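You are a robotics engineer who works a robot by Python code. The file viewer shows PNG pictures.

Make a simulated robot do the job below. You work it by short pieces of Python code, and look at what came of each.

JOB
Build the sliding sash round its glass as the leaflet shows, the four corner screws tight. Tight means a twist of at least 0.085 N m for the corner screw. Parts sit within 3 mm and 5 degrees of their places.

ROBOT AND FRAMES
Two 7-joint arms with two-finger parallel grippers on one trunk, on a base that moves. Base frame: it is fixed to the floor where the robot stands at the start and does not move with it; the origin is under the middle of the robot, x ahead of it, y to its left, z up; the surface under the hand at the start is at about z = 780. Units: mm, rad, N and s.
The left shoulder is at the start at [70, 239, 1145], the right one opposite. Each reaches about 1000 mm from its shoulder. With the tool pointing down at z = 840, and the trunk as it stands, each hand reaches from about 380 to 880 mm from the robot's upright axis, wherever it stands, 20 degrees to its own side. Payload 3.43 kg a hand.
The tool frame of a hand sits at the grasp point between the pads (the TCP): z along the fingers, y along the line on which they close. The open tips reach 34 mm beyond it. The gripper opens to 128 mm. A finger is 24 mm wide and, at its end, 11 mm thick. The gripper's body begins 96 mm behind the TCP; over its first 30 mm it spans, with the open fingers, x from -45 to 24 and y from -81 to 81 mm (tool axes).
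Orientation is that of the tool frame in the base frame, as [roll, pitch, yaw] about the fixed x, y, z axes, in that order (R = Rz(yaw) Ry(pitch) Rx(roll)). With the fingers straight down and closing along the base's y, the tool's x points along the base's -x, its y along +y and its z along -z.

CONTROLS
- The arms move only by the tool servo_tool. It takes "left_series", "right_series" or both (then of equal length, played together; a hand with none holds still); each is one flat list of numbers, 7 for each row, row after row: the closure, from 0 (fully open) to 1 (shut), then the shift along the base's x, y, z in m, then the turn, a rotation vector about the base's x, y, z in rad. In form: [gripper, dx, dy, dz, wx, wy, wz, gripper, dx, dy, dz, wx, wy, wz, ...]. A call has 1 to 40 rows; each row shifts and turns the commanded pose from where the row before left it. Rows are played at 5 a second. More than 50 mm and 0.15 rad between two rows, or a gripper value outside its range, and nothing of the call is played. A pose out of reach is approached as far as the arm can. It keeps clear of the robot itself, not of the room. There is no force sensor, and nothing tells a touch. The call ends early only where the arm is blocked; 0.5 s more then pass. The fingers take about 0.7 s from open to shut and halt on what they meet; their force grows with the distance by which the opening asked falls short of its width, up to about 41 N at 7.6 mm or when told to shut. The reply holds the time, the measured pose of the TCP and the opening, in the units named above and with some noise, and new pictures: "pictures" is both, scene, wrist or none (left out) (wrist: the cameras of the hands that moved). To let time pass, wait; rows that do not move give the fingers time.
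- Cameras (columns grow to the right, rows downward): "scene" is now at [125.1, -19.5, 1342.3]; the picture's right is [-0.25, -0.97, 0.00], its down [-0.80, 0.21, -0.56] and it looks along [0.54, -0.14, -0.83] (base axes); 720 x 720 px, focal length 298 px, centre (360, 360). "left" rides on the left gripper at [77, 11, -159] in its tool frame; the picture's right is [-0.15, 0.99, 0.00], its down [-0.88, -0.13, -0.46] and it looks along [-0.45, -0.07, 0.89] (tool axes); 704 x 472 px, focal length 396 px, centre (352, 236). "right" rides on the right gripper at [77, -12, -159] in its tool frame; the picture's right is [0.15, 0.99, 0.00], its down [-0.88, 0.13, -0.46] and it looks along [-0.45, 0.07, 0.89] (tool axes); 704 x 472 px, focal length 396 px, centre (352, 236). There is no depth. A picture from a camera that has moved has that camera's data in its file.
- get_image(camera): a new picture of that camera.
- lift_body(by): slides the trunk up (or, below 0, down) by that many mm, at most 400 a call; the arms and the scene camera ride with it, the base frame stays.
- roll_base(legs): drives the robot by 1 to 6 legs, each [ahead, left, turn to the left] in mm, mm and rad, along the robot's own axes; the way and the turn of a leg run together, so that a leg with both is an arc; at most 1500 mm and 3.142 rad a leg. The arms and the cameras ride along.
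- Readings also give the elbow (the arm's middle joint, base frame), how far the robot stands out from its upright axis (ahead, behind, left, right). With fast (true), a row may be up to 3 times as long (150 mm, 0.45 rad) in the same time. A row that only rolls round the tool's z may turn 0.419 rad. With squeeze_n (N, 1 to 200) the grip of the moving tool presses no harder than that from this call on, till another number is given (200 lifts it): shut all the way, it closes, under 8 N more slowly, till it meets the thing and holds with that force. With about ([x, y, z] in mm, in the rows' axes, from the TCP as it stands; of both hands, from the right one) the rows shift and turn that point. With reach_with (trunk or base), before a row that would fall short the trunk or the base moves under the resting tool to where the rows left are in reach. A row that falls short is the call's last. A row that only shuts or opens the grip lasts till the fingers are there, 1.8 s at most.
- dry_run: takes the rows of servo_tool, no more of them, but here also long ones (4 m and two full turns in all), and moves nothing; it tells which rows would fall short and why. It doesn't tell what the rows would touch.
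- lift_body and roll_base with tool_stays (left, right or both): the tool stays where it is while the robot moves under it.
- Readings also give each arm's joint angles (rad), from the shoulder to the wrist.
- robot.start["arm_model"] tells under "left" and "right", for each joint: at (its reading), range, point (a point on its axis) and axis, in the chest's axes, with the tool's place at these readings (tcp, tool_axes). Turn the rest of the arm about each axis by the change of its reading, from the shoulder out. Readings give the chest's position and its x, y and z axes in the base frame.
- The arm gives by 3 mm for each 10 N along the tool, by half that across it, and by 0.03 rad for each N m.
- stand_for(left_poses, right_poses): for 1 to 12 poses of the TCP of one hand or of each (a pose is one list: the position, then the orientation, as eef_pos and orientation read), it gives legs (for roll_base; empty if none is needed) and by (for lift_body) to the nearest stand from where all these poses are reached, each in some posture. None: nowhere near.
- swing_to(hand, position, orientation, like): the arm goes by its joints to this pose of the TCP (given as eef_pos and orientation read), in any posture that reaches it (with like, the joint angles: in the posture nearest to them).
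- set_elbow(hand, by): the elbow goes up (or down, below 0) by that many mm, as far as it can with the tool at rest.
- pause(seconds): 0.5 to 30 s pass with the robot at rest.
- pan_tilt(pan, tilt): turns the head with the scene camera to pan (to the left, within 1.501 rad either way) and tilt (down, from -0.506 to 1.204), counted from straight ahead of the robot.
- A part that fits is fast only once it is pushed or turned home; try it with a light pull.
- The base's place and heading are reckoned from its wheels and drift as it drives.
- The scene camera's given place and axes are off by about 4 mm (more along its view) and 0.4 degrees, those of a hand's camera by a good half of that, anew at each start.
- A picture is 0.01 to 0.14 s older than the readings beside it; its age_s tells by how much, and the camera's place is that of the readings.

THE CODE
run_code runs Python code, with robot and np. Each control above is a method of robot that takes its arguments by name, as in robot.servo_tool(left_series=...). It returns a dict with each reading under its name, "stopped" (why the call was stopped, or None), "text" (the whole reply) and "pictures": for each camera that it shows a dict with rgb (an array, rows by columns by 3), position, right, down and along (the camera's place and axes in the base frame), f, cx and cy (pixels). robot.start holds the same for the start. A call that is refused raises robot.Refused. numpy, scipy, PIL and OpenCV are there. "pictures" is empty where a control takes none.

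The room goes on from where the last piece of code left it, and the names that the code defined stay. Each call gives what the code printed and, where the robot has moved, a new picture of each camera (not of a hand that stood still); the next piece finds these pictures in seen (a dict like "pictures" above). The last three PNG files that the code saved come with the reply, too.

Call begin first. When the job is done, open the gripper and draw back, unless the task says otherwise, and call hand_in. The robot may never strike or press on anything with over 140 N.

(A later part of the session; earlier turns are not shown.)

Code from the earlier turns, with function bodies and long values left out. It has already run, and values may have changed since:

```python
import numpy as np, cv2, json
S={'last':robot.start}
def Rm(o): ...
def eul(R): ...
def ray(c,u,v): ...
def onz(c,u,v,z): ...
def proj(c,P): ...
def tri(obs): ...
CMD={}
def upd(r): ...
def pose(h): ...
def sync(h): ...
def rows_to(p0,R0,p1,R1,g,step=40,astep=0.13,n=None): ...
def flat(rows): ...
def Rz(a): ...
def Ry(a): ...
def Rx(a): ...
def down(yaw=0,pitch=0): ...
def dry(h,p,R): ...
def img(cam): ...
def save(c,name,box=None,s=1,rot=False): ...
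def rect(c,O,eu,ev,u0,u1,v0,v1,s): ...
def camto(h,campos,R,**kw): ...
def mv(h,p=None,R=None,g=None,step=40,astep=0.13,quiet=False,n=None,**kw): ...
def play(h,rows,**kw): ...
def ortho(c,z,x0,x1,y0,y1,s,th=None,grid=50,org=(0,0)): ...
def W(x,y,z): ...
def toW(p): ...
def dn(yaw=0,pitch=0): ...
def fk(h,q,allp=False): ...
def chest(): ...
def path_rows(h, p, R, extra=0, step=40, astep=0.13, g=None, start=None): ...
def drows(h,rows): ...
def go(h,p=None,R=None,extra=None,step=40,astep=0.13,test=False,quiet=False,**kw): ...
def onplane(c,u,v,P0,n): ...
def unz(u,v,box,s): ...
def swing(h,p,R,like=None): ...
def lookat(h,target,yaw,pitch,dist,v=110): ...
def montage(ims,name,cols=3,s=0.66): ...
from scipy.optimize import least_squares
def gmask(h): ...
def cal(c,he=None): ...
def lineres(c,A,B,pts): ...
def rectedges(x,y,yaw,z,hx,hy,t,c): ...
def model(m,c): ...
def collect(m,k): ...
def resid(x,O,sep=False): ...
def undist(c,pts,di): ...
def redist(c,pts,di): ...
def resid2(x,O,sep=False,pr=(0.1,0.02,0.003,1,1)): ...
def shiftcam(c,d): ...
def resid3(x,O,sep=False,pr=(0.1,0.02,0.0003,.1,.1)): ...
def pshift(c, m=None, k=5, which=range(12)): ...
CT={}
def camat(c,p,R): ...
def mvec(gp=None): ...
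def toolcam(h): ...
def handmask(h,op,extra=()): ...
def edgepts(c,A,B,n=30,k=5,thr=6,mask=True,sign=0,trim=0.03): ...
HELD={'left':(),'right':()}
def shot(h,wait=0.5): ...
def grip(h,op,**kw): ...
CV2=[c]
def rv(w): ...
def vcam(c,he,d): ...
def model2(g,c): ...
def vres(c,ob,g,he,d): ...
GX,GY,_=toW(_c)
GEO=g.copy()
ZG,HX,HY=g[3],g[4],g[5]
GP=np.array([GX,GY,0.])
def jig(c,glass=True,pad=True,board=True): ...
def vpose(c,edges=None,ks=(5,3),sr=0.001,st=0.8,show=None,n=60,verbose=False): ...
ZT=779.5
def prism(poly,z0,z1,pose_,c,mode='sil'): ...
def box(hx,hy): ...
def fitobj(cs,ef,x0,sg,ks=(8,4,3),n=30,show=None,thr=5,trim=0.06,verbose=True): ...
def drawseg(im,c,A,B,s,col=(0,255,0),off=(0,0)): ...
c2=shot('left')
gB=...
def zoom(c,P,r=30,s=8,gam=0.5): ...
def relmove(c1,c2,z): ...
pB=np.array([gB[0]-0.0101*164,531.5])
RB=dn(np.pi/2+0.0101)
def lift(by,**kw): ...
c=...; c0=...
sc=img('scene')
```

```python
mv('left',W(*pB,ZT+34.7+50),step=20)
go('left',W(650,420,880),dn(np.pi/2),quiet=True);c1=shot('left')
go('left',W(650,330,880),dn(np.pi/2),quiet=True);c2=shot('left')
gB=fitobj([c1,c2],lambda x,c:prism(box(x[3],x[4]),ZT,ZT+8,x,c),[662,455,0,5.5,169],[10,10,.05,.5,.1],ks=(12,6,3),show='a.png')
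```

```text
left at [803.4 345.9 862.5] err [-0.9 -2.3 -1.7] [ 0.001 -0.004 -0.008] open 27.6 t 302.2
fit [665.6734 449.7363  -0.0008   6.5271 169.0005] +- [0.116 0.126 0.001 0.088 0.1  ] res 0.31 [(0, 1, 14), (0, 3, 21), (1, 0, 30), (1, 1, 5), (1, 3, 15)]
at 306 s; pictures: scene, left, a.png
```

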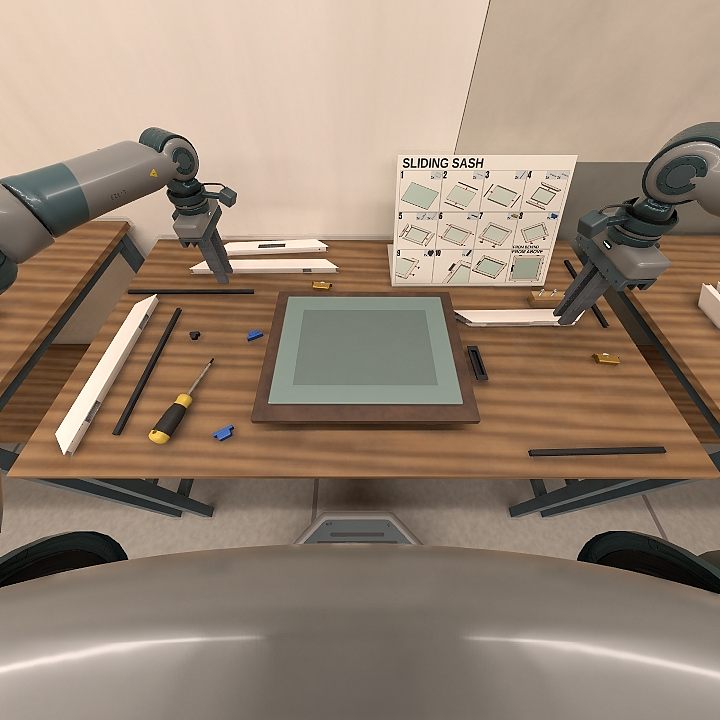

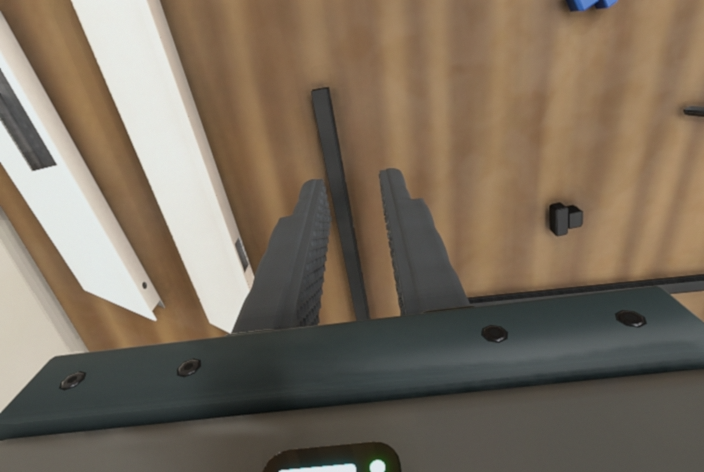

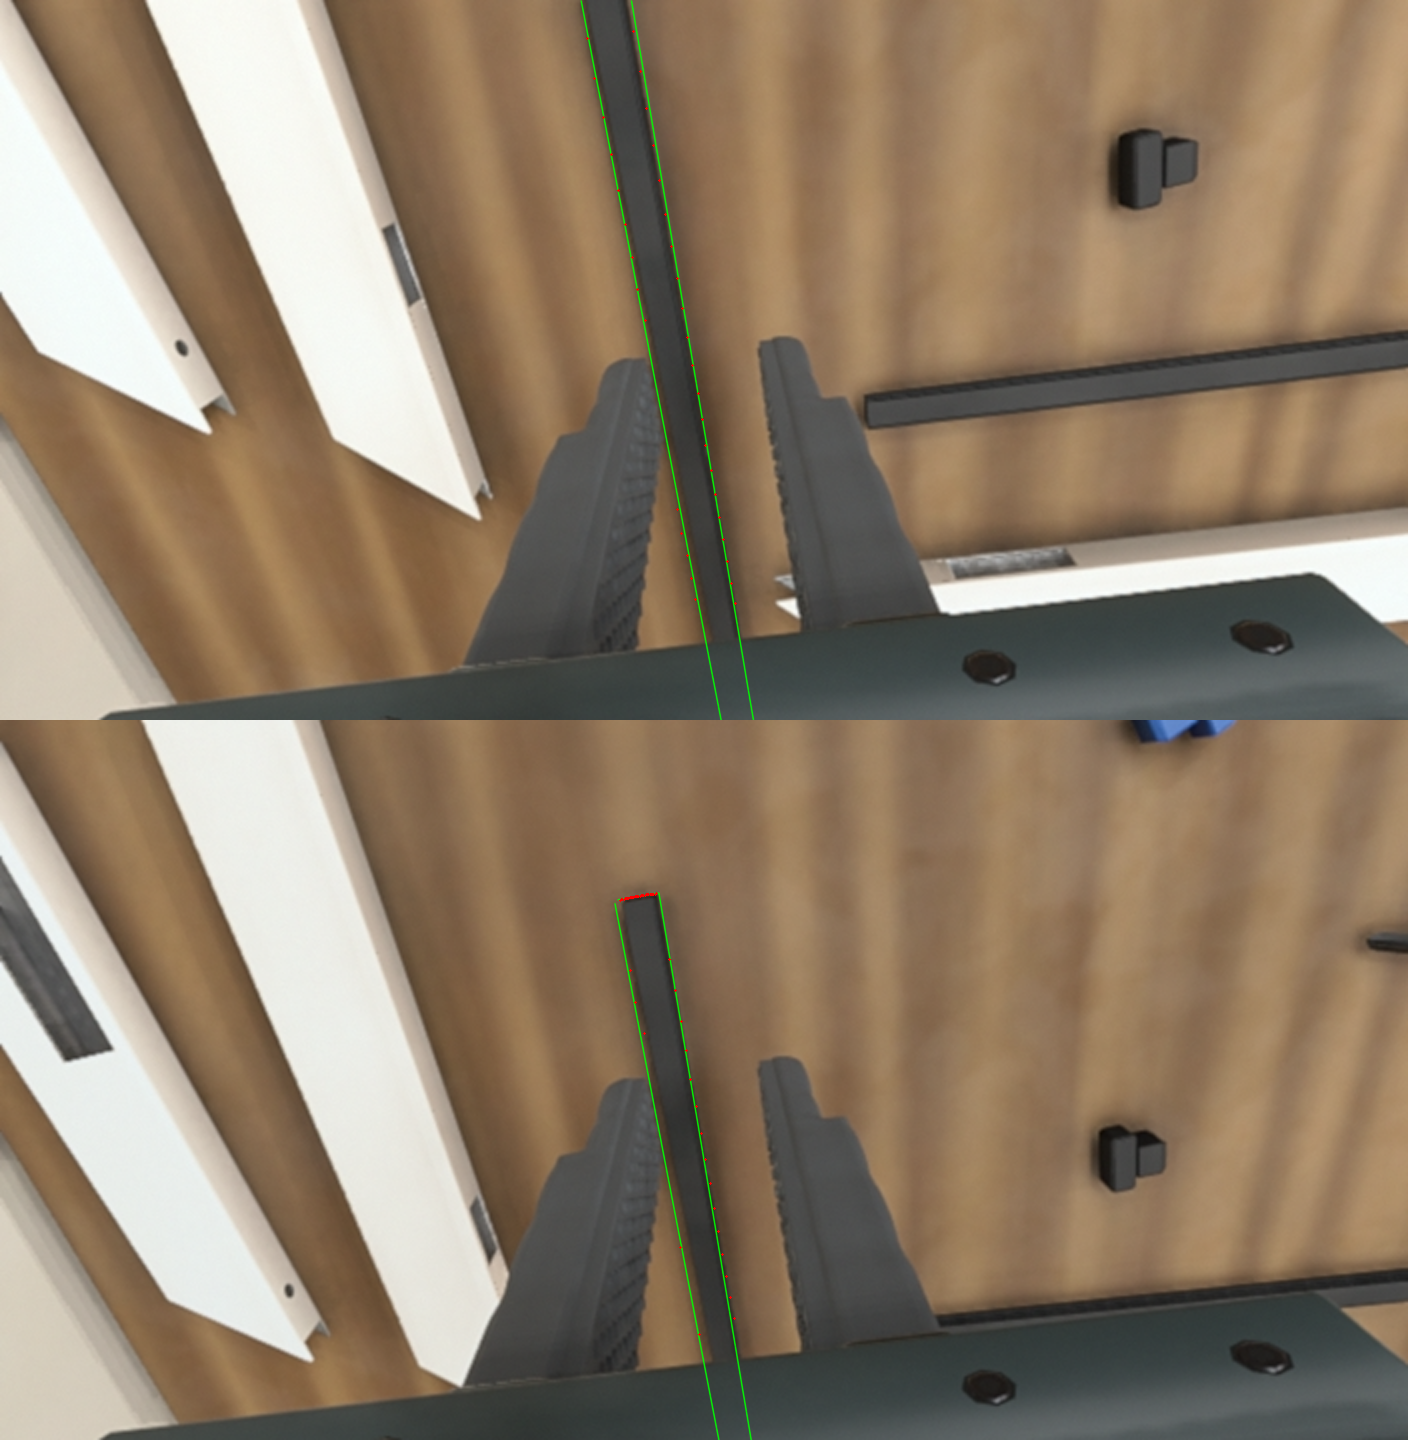

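```python
pB=np.array([664.5,449.7])
go('left',W(*pB,ZT+34.7+25),dn(np.pi/2),quiet=True)
c=shot('left');x=fitobj([c],lambda x,c:prism(box(x[3],x[4]),ZT,ZT+8,x,c),[664.5,449.7,0,5.5,169],[5,.1,.05,.5,.1],ks=(8,4,3))
mv('left',W(*pB,ZT+34.7+4),step=15,quiet=True);c0=shot('left')
for dz in (1,-1,-2.5):
    mv('left',W(*pB,ZT+34.7+dz),quiet=True);c=shot('left');d=relmove(c0,c,ZT+4);print(dz,toW(c['tcp'][0]).round(1),d[:3].round(2));c0=c
cref=c
for dz in (4,6.3):
    mv('left',W(*pB,ZT+34.7+dz),quiet=True);c=shot('left');d=relmove(cref,c,ZT+4);print(dz,toW(c['tcp'][0]).round(1),d[:3].round(2))
```

```text
fit [664.1115 449.7      0.0061   6.4216 169.    ] +- [0.08  0.1   0.002 0.073 0.1  ] res 0.15 [(0, 1, 17), (0, 3, 18)]
1 [665.1 448.6 814.5] [-0.15  1.06 -3.34]
-1 [665.1 448.5 814.4] [-0.71  0.39 -0.25]
-2.5 [665.1 448.5 814.3] [ 0.05 -0.16  0.08]
4 [664.4 448.1 816.5] [-1.08  0.34  2.77]
6.3 [664.7 448.9 819.7] [-0.69 -0.18  5.18]
at 314 s; pictures: scene, left
```

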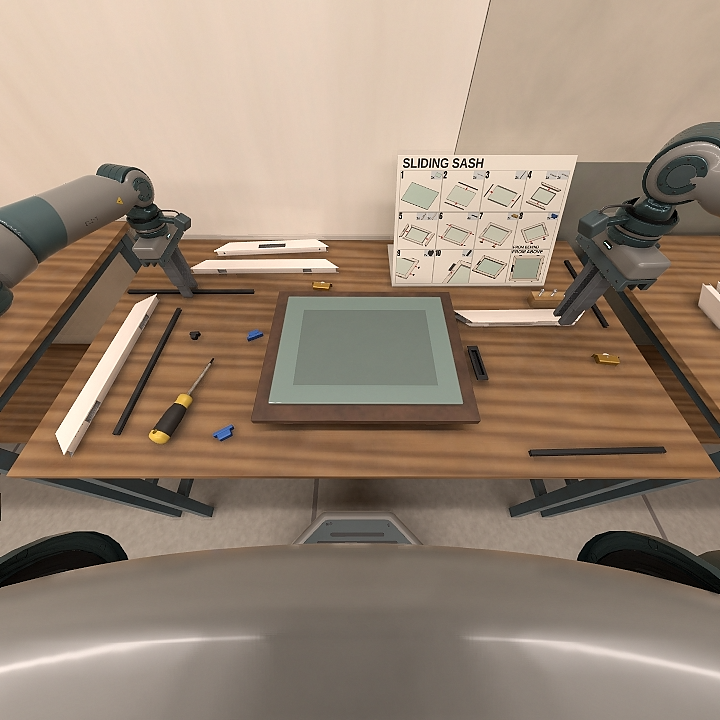

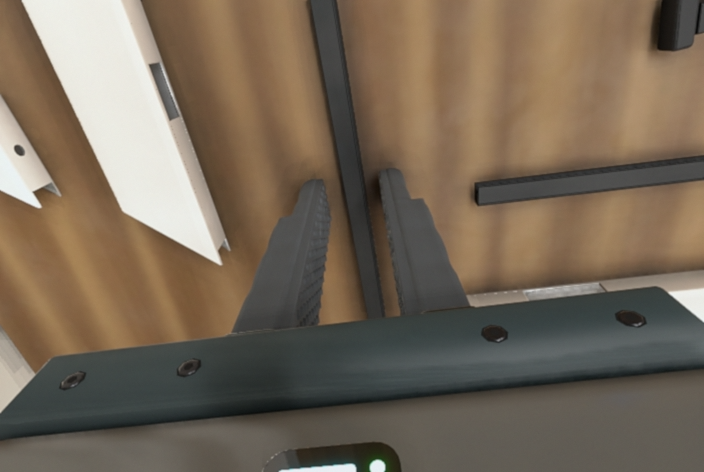

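```python
mv('left',W(*pB,ZT+34.7+7.4),quiet=True);c=shot('left');d=relmove(cref,c,ZT+4);print(d[:3].round(2))
print(grip('left',0,squeeze_n=8))
c1=shot('left');print(c1['open'],relmove(cref,c1,ZT+4)[:3])
mv('left',W(*pB,ZT+34.7+15),step=5);c2=shot('left');print(c2['open'])
montage([zoom(k,(352,170),60,4,0.6) for k in (c,c1,c2)],'a.png',s=1)
```

```text
[-0.52 -0.28  6.23]
10.3
10.2 [-0.0975 -0.4006  5.8412]
left at [752.8 276.9 826.8] err [-0.4  0.3 -2.4] [ 0.    -0.003 -0.004] open 10.2 t 318.3
10.2
at 319 s; pictures: scene, left, a.png
```

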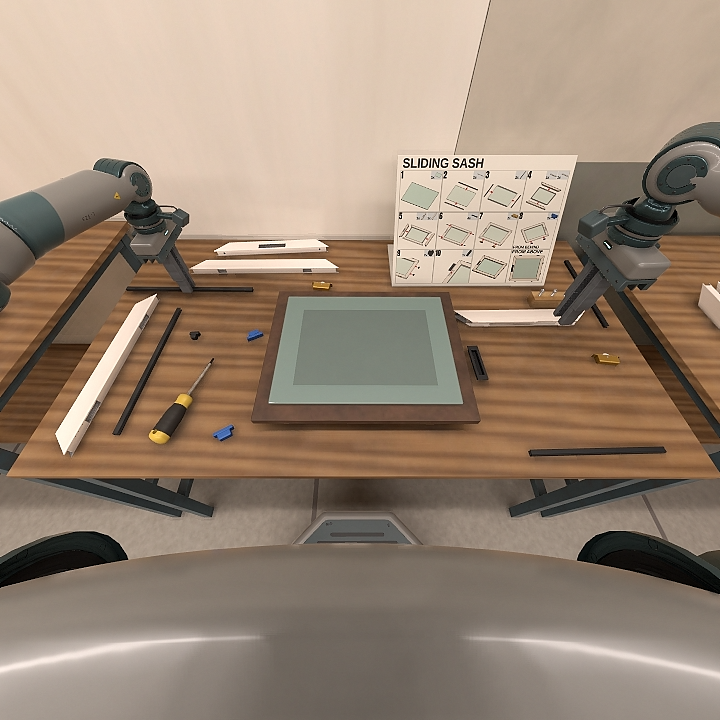

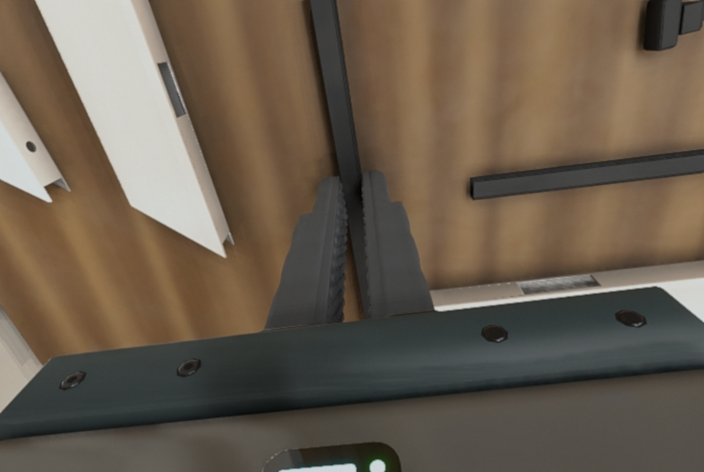

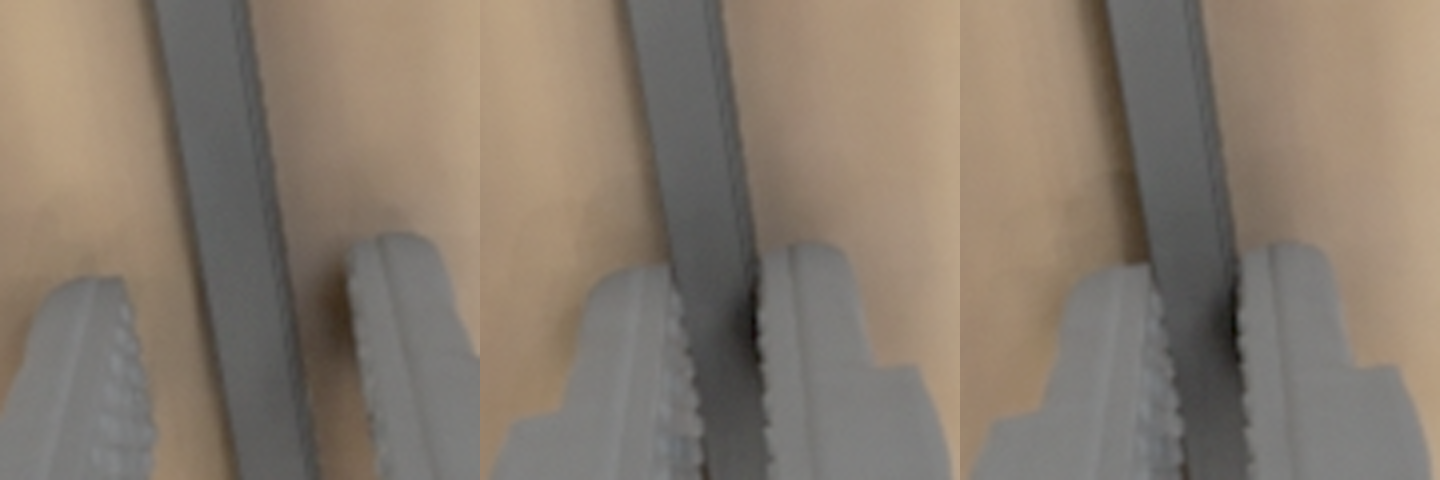

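```python
HELD['left']=([[x,y,z] for x in (-100,110) for y in (-8,8) for z in (30,44)],)
mv('left',W(*pB,930),step=15,quiet=True)
mv('left',W(GX-HX-20,GY,930),step=20)
mv('left',W(GX-HX-20,GY,ZG+34.7+8),step=10)
c=vpose(shot('left'),verbose=2);print(c['open'])
def campose(h,cam,R): return np.array(cam,float)-R@CT[h][0],R
grip('right',128)
p,R=campose('right',W(GX-HX,-380,900),dn(np.pi/2,1.3));print(toW(p))
go('right',p,R,test=True)
p,R=campose('right',W(GX-HX,-300,ZG),dn(np.pi/2,1.3))
go('right',p,R,test=True)
```

```text
left at [266.4 -82.8 928.1] err [-1.3  0.9 -1.9] [-0.004 -0.003 -0.005] open 10.2 t 327.3
left at [265.3 -83.3 891.3] err [-2.4  0.4 -2. ] [-0.003 -0.001 -0.005] open 10.2 t 329.1
vis tcp [278.35 -17.02 891.43] cmd [279.9 -16.9 893.3] d [0.8  0.   0.13] [-0.  -0.1  0.1] [(3, 14, 0.0)]
10.2
[ 286.157  -205.3523  932.0061]
extra 0 right hand would fall short: row 20, 21, 22, 23, 24, 25, 26 (row 20: joint 6, 7 at its end (1 is at the shoulder); short by 4.0 mm and 0.052 rad; another posture of the arm reaches the last pose; with reach_with the robot looks for a place from which the rows are in reach)
ok extra 1
extra 0 right hand would fall short: row 20, 21, 22, 23, 24, 25, 26 (row 20: joint 7 at its end (1 is at the shoulder); short by 10.0 mm and 0.105 rad; another posture of the arm reaches the last pose; with reach_with the robot looks for a place from which the rows are in reach)
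ok extra 1
at 331 s; pictures: scene, right, left
```

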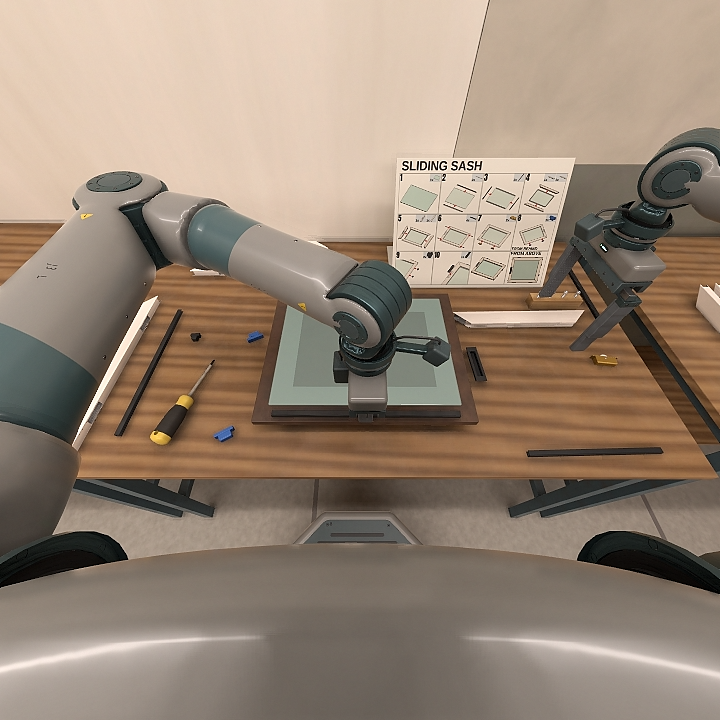

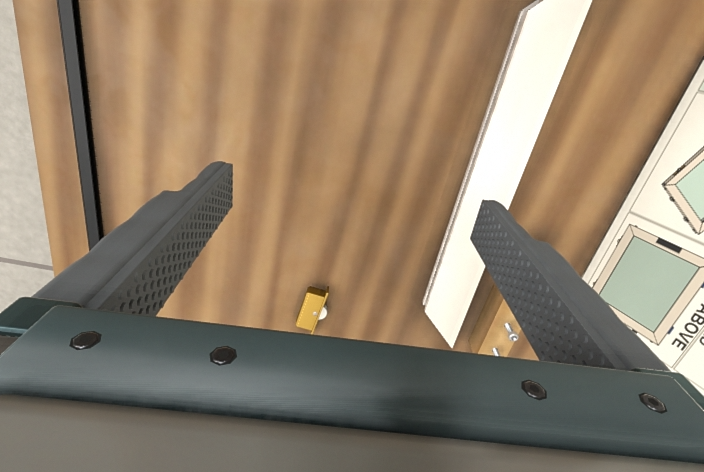

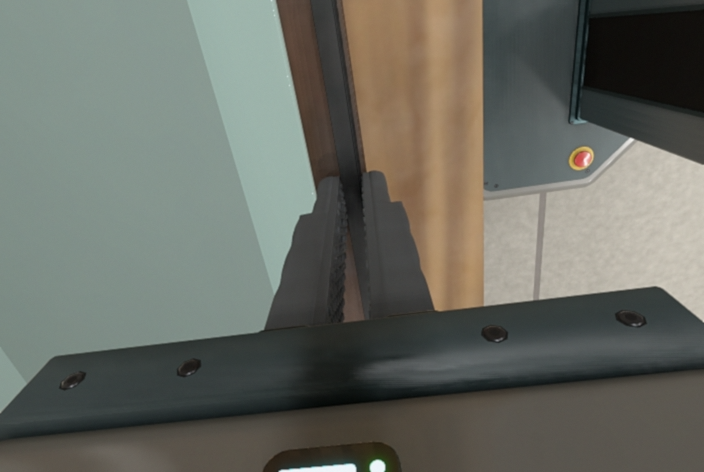

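```python
go('right',W(400,-380,980),dn(np.pi/2,0.4),extra=1)
p,R=campose('right',W(GX-HX,-400,900),dn(np.pi/2,1.3));go('right',p,R);print(S['last']['right_elbow'])
p,R=campose('right',W(GX-HX-5,-340,ZG+5),dn(np.pi/2,1.3));go('right',p,R,step=20);print(S['last']['right_elbow'])
c=shot('right');save(zoom(c,W(GX-HX-8,-186,ZG),60,8,0.6)[::-1,::-1],'a.png')
```

```text
right W [ 399.  -382.7  980.7] err [-1.  -2.7  0.7] [ 0.003 -0.    -0.002] q [ 1.77  1.38 -1.67  2.04 -1.18  1.39  2.22] t 336.9
right W [ 285.3 -227.3  931.7] err [-0.9 -2.  -0.3] [-0.001  0.001  0.005] q [ 1.34  1.51 -1.84  2.29 -0.35  0.7   1.34] t 338.8
[-108.1, -656.5, 1121.5]
right W [ 280.4 -165.4  889.3] err [-0.7 -0.   1.7] [0.002 0.002 0.008] q [ 1.2   1.34 -1.85  2.31 -0.35  0.47  1.23] t 340.1
[-44.9, -657.8, 1096.0]
at 341 s; pictures: scene, right, a.png
```

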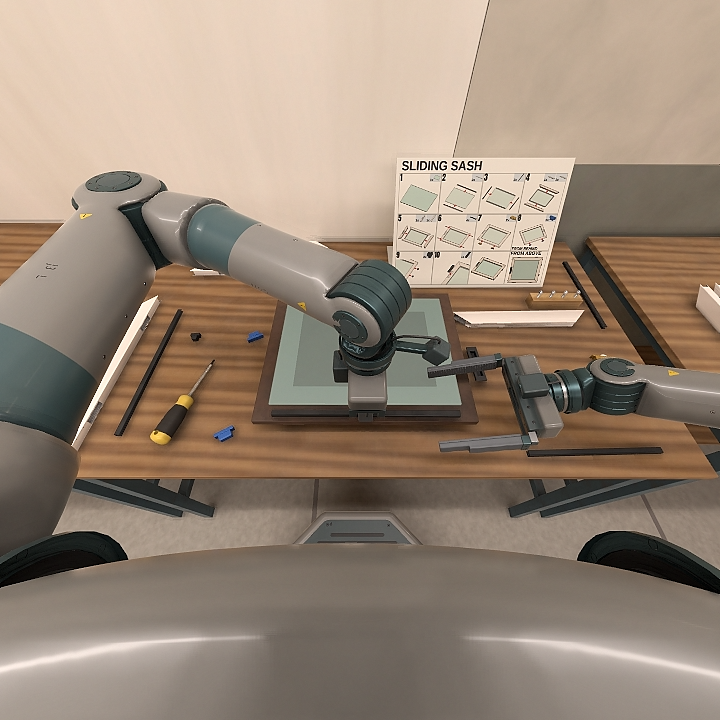

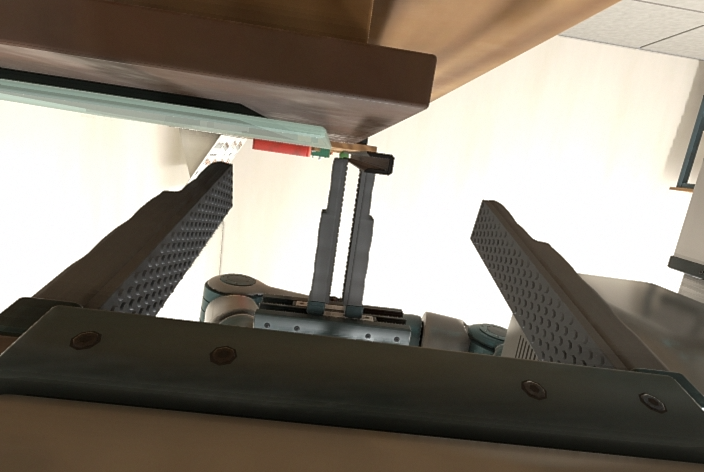

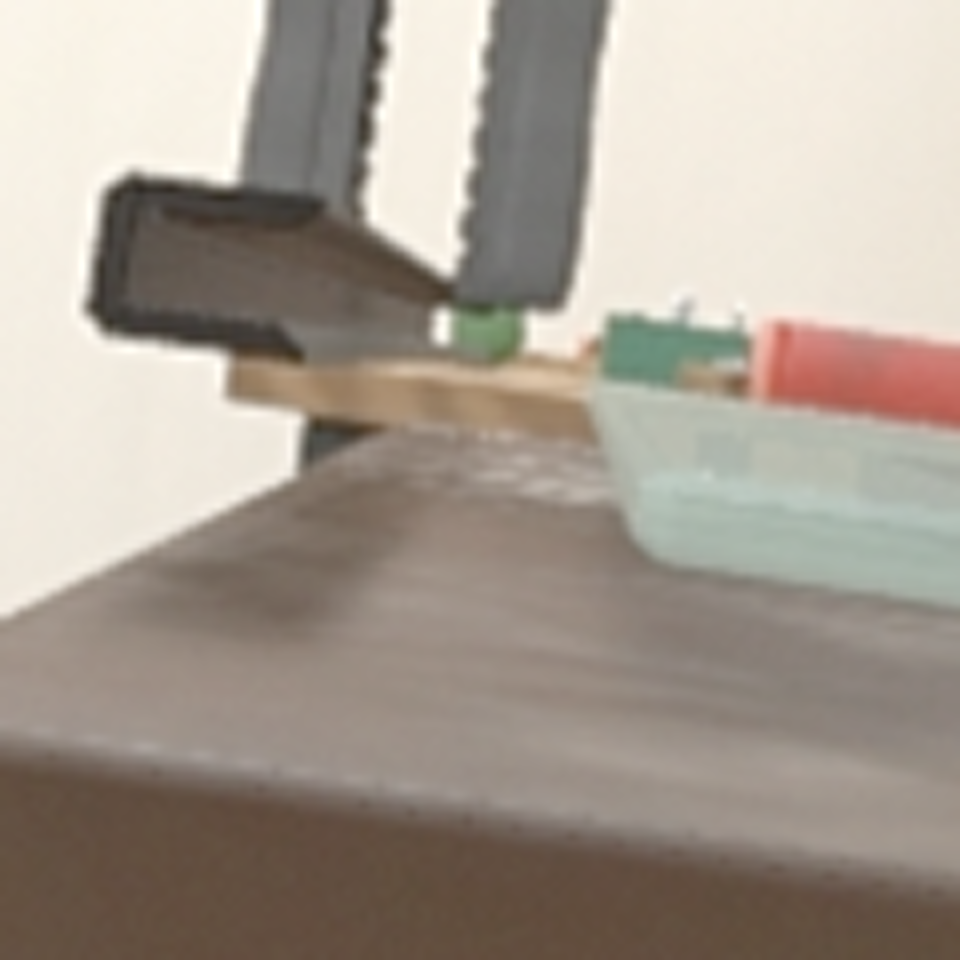

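```python
def side(c,P,eu,w=25,hh=12,s=24,gam=0.6,grid=True):
    # vertical plane through P (W coords), eu = picture right in W coords
    im=rect(c,W(*P),W(*eu),np.array([0,0,1.]),-w,w,-hh,hh,s);im=(255*(im/255.)**gam).astype(np.uint8)
    if grid:
        for v in range(-hh,hh+1):
            y=int((hh-v)*s);cv2.line(im,(0,y),(25 if v%5==0 else 10,y),(255,0,0),1)
            if v%2==0:
                for u in range(-w,w,2): cv2.circle(im,(int((u+w)*s),y),1,(255,0,0) if (u and v) else (0,0,255),-1)
    return im
p,R=campose('right',W(GX-HX-3,-320,ZG-2),dn(np.pi/2,1.3));go('right',p,R,step=20)
mv('left',W(GX-HX-8,GY,ZG+34.7+1.5),step=5)
c=shot('right');print(toW(c['position']))
save(np.vstack([side(c,(GX-HX,GY-170,ZG-2),(1,0,0)),side(c,(GX-HX,GY-12,ZG-2),(1,0,0))]),'a.png')
```

```text
right W [ 283.6 -147.9  881.4] err [ 0.5 -2.6  0.8] [0.002 0.003 0.008] q [ 1.18  1.29 -1.85  2.32 -0.36  0.41  1.24] t 341.3
left at [277.9 -86.4 885.6] err [-1.4  0.2 -1.2] [-0.003 -0.001 -0.005] open 10.2 t 342.4
[ 298.4488 -322.2164  849.5901]
at 343 s; pictures: scene, right, left, a.png
```

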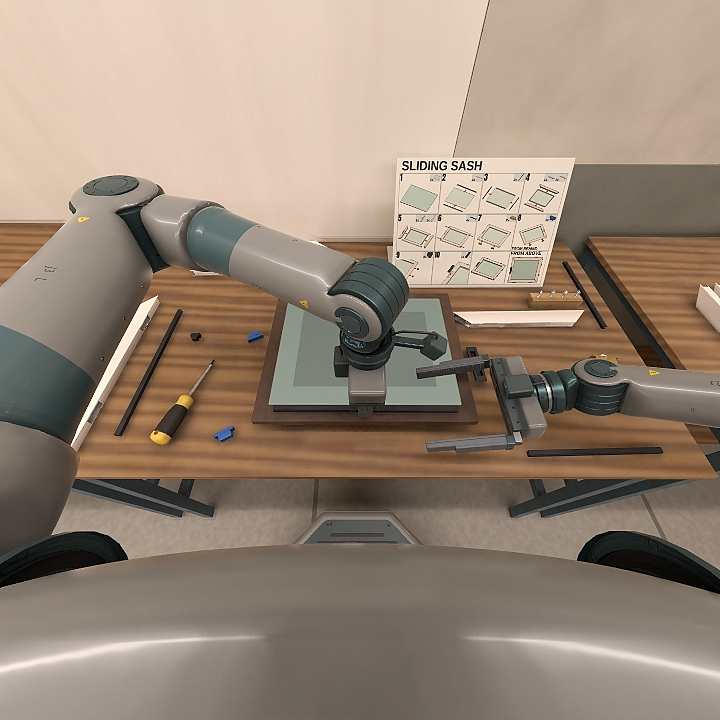

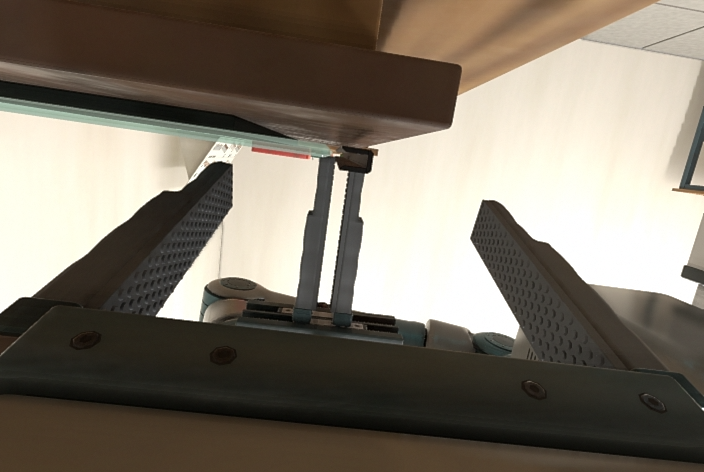

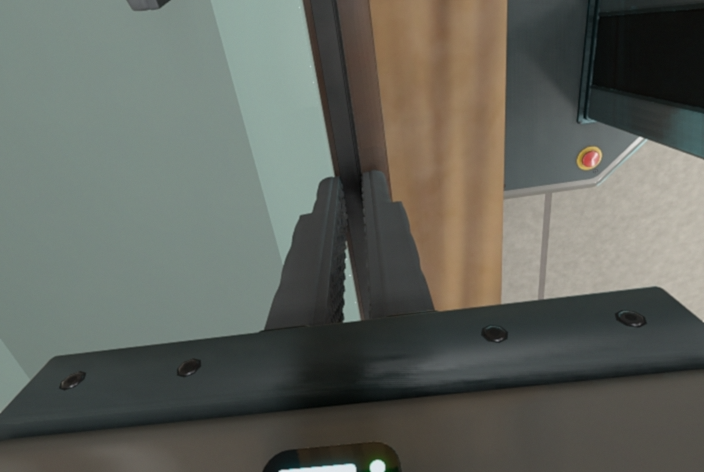

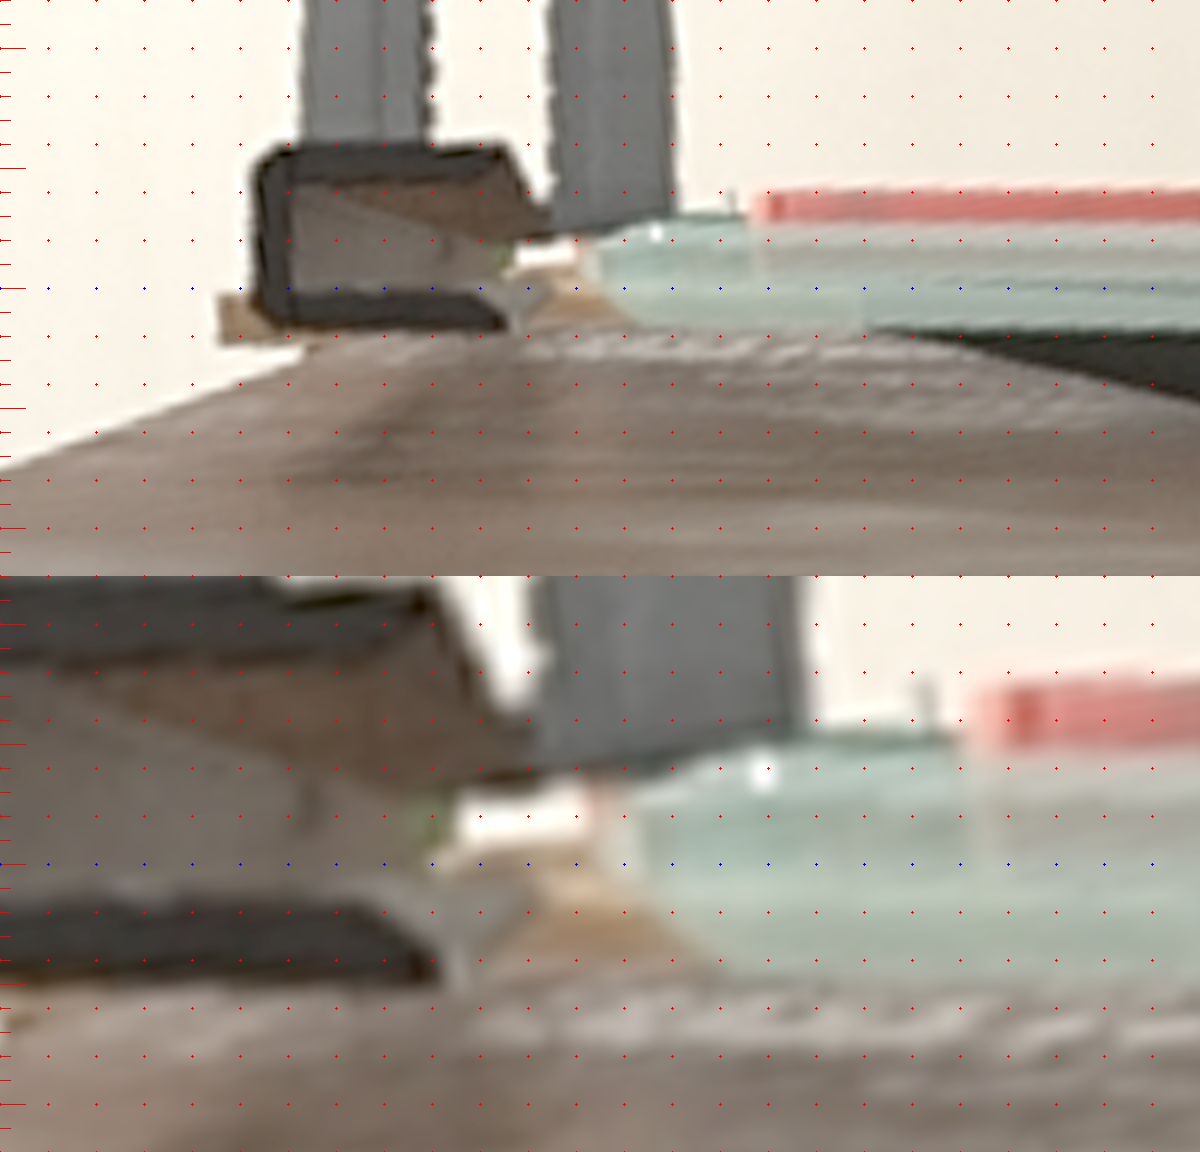

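```python
for k in (0,1):
    cc=vpose(camat(CV2[k],*CV2[k]['tcp']));fitobj([cc],lambda x,c:prism(box(x[3],x[4]),ZT,ZT+8,x,c),[698.5,366.5,0.0101,5.5,169],[3,5,.001,.5,.01],ks=(8,4,3))
def rot(h,w,about=None,**kw):
    p,R=CMD[h];Q=rv(W(*w));pa=p if about is None else about
    return mv(h,pa+Q@(p-pa),Q@R,**kw)
def sh(h,dx=0,dy=0,dz=0,**kw): return mv(h,CMD[h][0]+W(dx,dy,dz),**kw)
mv('left',CMD['left'][0]+W(1,-0.5,-0.4),rv(W(0.0035,0,0))@CMD['left'][1])
c=shot('right')
save(side(c,(GX-HX,GY-170,ZG-2),(1,0,0)),'a.png')
```

```text
fit [696.9238 367.9085   0.01     5.1633 169.    ] +- [0.236 0.12  0.001 0.186 0.01 ] res 0.05 [(0, 0, 30), (0, 1, 5), (0, 3, 6)]
fit [696.8426 367.757    0.0099   5.285  169.    ] +- [0.2   0.106 0.001 0.156 0.01 ] res 0.06 [(0, 0, 30), (0, 1, 8), (0, 3, 7)]
left at [278.4 -87.1 885.1] err [-1.8  0.2 -1.3] [ 0.002 -0.001 -0.005] open 10.2 t 343.8
at 344 s; pictures: scene, a.png
```

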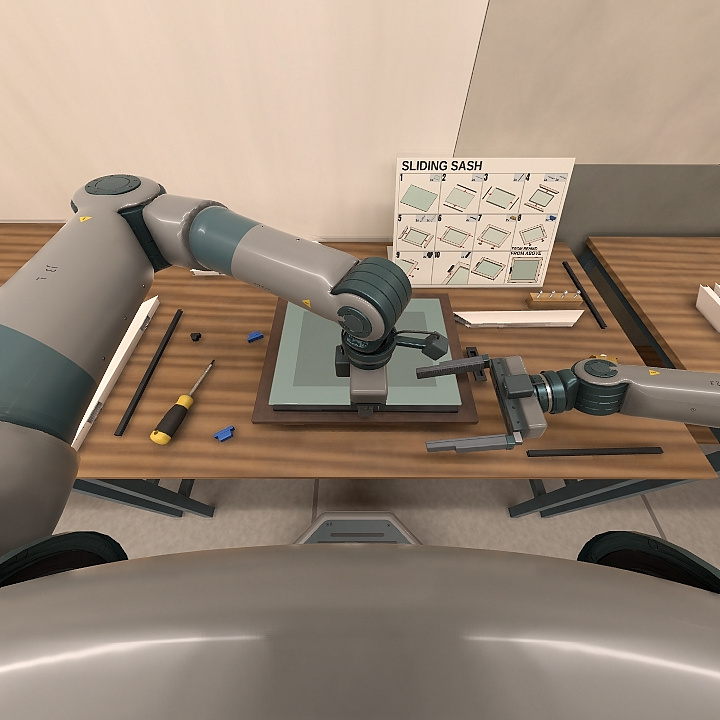

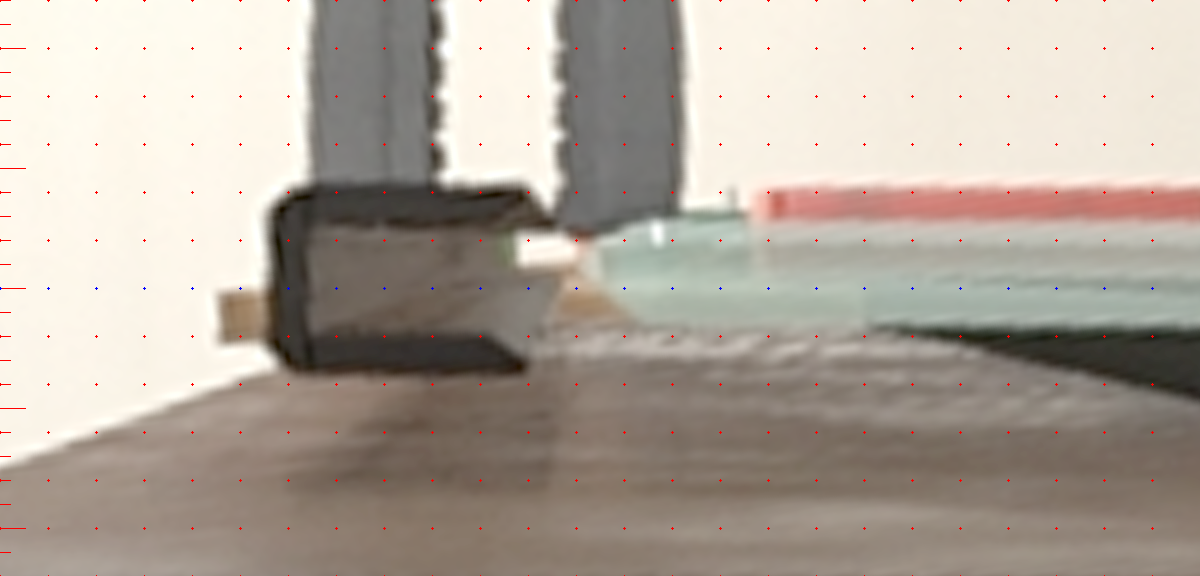

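```python
mv('left',CMD['left'][0]+W(2,0,0),rv(W(-0.002,0,0))@CMD['left'][1])
ims=[]
for i in range(4):
    c=shot('right');ims.append(side(c,(GX-HX,GY-170,ZG-2),(1,0,0),w=22,hh=7,s=20))
    if i<3: sh('left',dx=2)
save(np.vstack(ims),'a.png')
```

```text
left at [279.3 -86.6 885.1] err [-2.8  1.2 -1.3] [ 0.005  0.    -0.005] open 10.2 t 344.8
left at [282.5 -88.4 883.8] err [-1.5 -0.1 -2.6] [ 0.005  0.    -0.005] open 10.2 t 345.7
left at [283.9 -88.5 885.1] err [-2.1  0.3 -1.3] [ 0.003 -0.    -0.002] open 10.2 t 346.9
left at [284.  -88.5 885.1] err [-3.9  0.8 -1.3] [ 0.002  0.003 -0.002] open 10.2 t 347.8
at 348 s; pictures: scene, left, a.png
```

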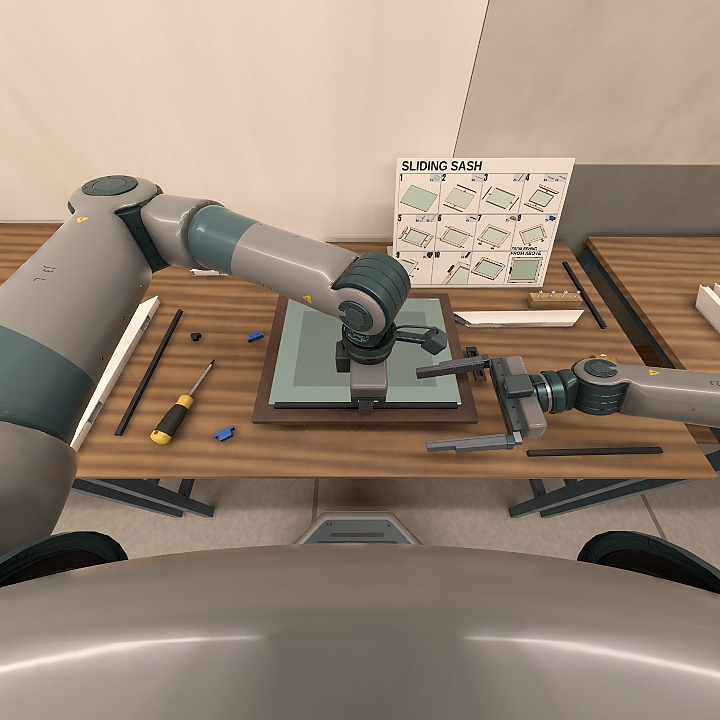

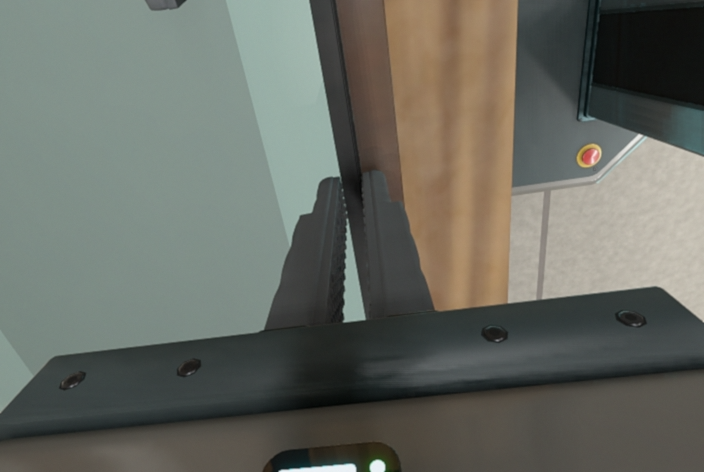

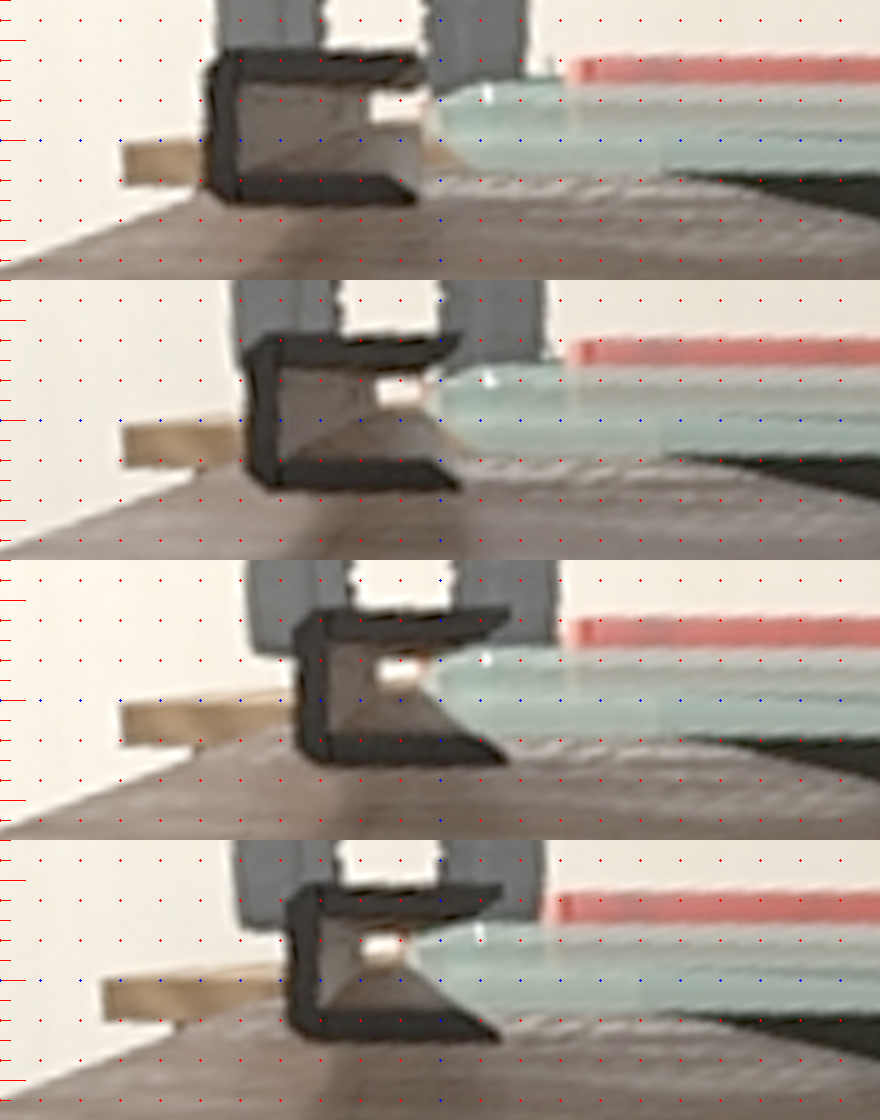

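```python
cs0=c
def same(c,c0):
    d=dict(c0);d['rgb']=c['rgb'];d.pop('sm',None);return d
ims=[side(cs0,(GX-HX,GY-170,ZG-2),(1,0,0),w=22,hh=7,s=20)]
for i in range(3):
    sh('left',dx=2)
    c=shot('right');ims.append(side(same(c,cs0),(GX-HX,GY-170,ZG-2),(1,0,0),w=22,hh=7,s=20))
save(np.vstack(ims),'a.png')
```

```text
left at [284.1 -88.7 885.3] err [-5.8  1.  -1.1] [ 0.004  0.007 -0.005] open 10.2 t 349.0
left at [286.5 -89.4 884.7] err [-5.3  0.8 -1.7] [ 0.004  0.007 -0.007] open 10.2 t 350.0
left at [289.8 -90.3 885.4] err [-3.9  0.4 -1. ] [ 0.003  0.007 -0.008] open 10.2 t 351.3
at 352 s; pictures: scene, left, a.png
```

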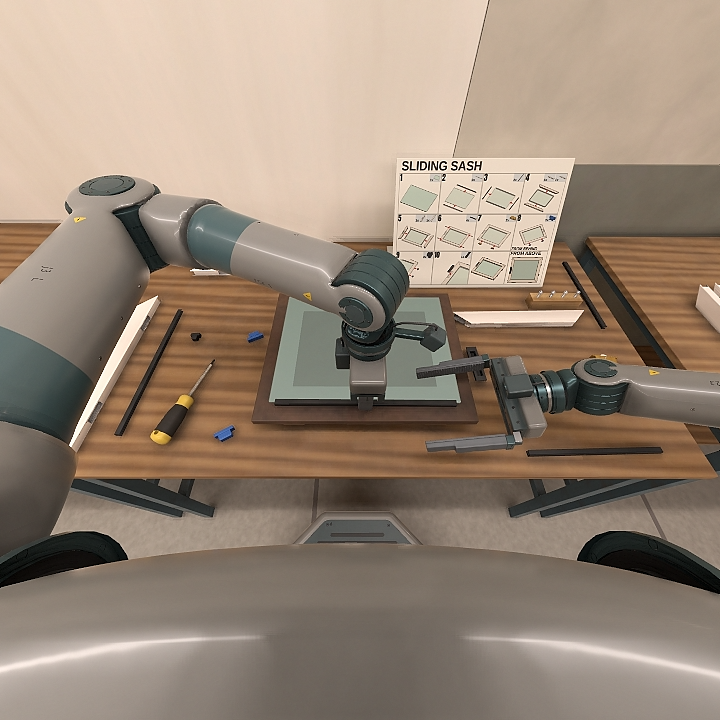

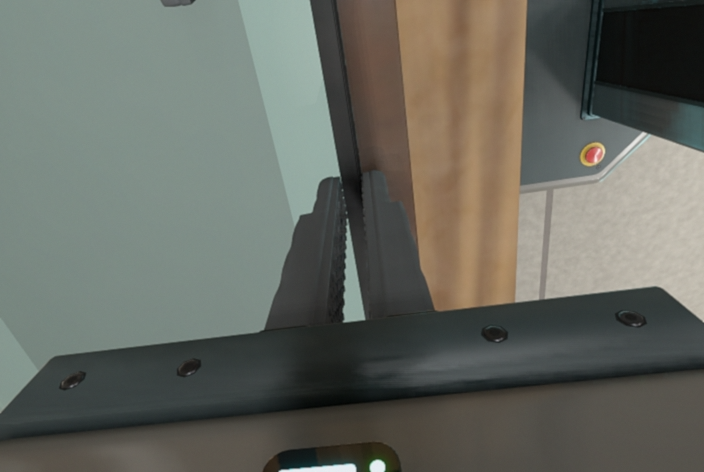

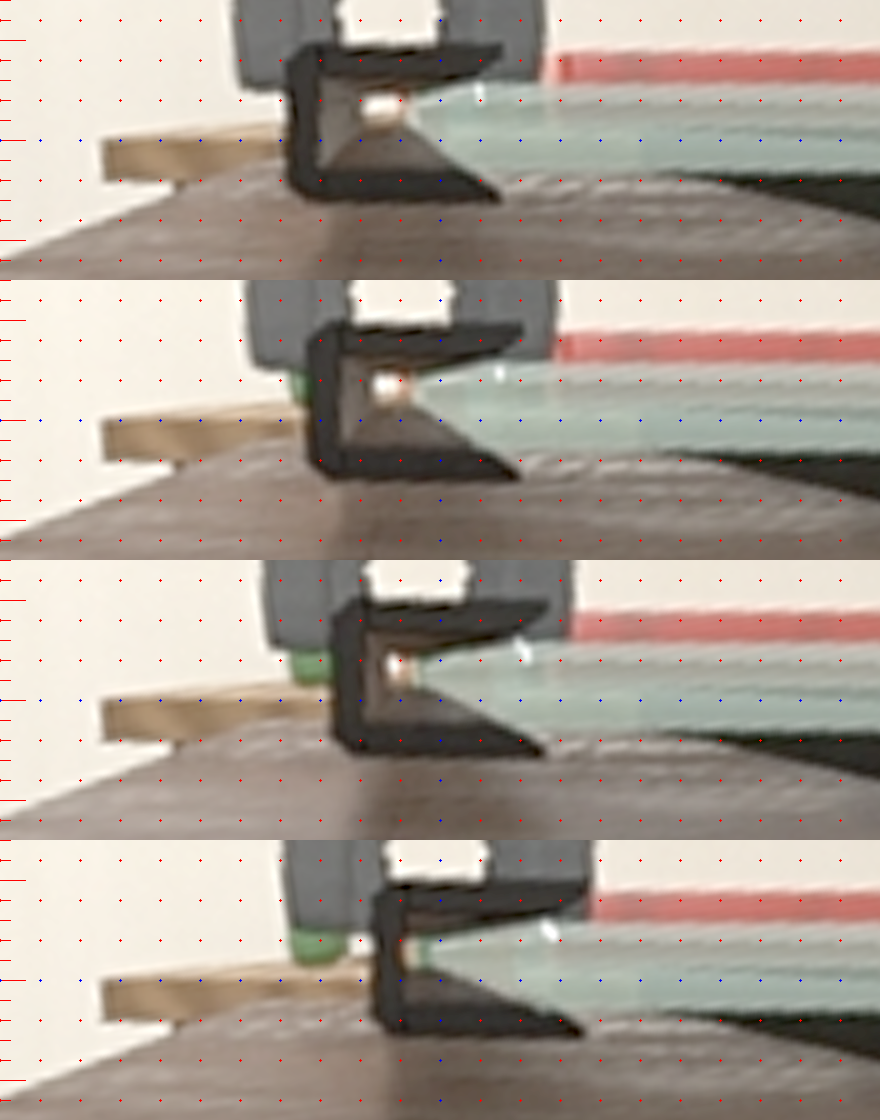

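```python
sh('left',dx=-2.5)
p,R=campose('right',W(GX-HX,-420,930),dn(np.pi/2,1.3));go('right',p,R)
go('right',W(430,-380,980),dn(np.pi/2,0.0))
go('right',W(520,-300,980),dn(-0.3,0.0),extra=1 if False else None)
go('right',W(GX+HX+30,GY,930),dn(0,0.0))
def glassfit(c,edges=(0,1,2,3),verbose=True,show=None):
    global GP
    c=vpose(c,lambda cc:jig(cc,glass=False))
    ef=lambda x,cc:[e if i in edges else None for i,e in enumerate(rectedges(x[0],x[1],x[2],ZG,HX,HY,GEO[6],cc))]
    x=fitobj([c],ef,GP,[5,5,.03],ks=(12,5,3),n=60,verbose=verbose,show=show);return x,c
x,c=glassfit(shot('right'),show='a.png');print(x-[GX,GY,0])
```

```text
left at [290.9 -88.8 885.3] err [-0.4  1.3 -1.1] [ 0.002 -0.002 -0.004] open 10.3 t 352.4
right W [ 285.3 -248.1  962.2] err [-0.9 -2.7  0.2] [-0.001  0.002  0.007] q [ 1.34  1.57 -1.75  2.28 -0.36  0.78  1.4 ] t 353.7
right W [ 429.4 -382.5  980. ] err [-0.6 -2.5  0. ] [-0.     0.003 -0.001] q [ 1.7   1.18 -1.57  2.07 -1.47  1.66  2.48] t 356.3
extra 0 right hand would fall short: row 6, 7, 8, 9, 10, 11, 12, 13, 14, 15 (row 6: joint 3, 7 at its end (1 is at the shoulder); short by 6.0 mm and 0.087 rad; another posture of the arm reaches the last pose; with reach_with the robot looks for a place from which the rows are in reach)
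right W [ 518.7 -301.9  979.4] err [-1.3 -1.9 -0.6] [ 0.007 -0.003  0.   ] q [ 1.6   0.9  -1.46  1.84 -1.52  1.68 -1.9 ] t 363.7
right W [606.3 -19.  931.5] err [-0.8 -2.1  1.5] [-0.001  0.001  0.   ] q [ 1.54  0.23 -1.5   1.35 -1.61  1.62 -2.03] t 366.5
fit [442.7486 -16.9332  -0.0036] +- [0.055 0.117 0.001] res 0.05 [(0, 0, 7), (0, 1, 60), (0, 2, 11)]
[ 4.2609 -0.0606 -0.0036]
at 367 s; pictures: scene, right, a.png
```

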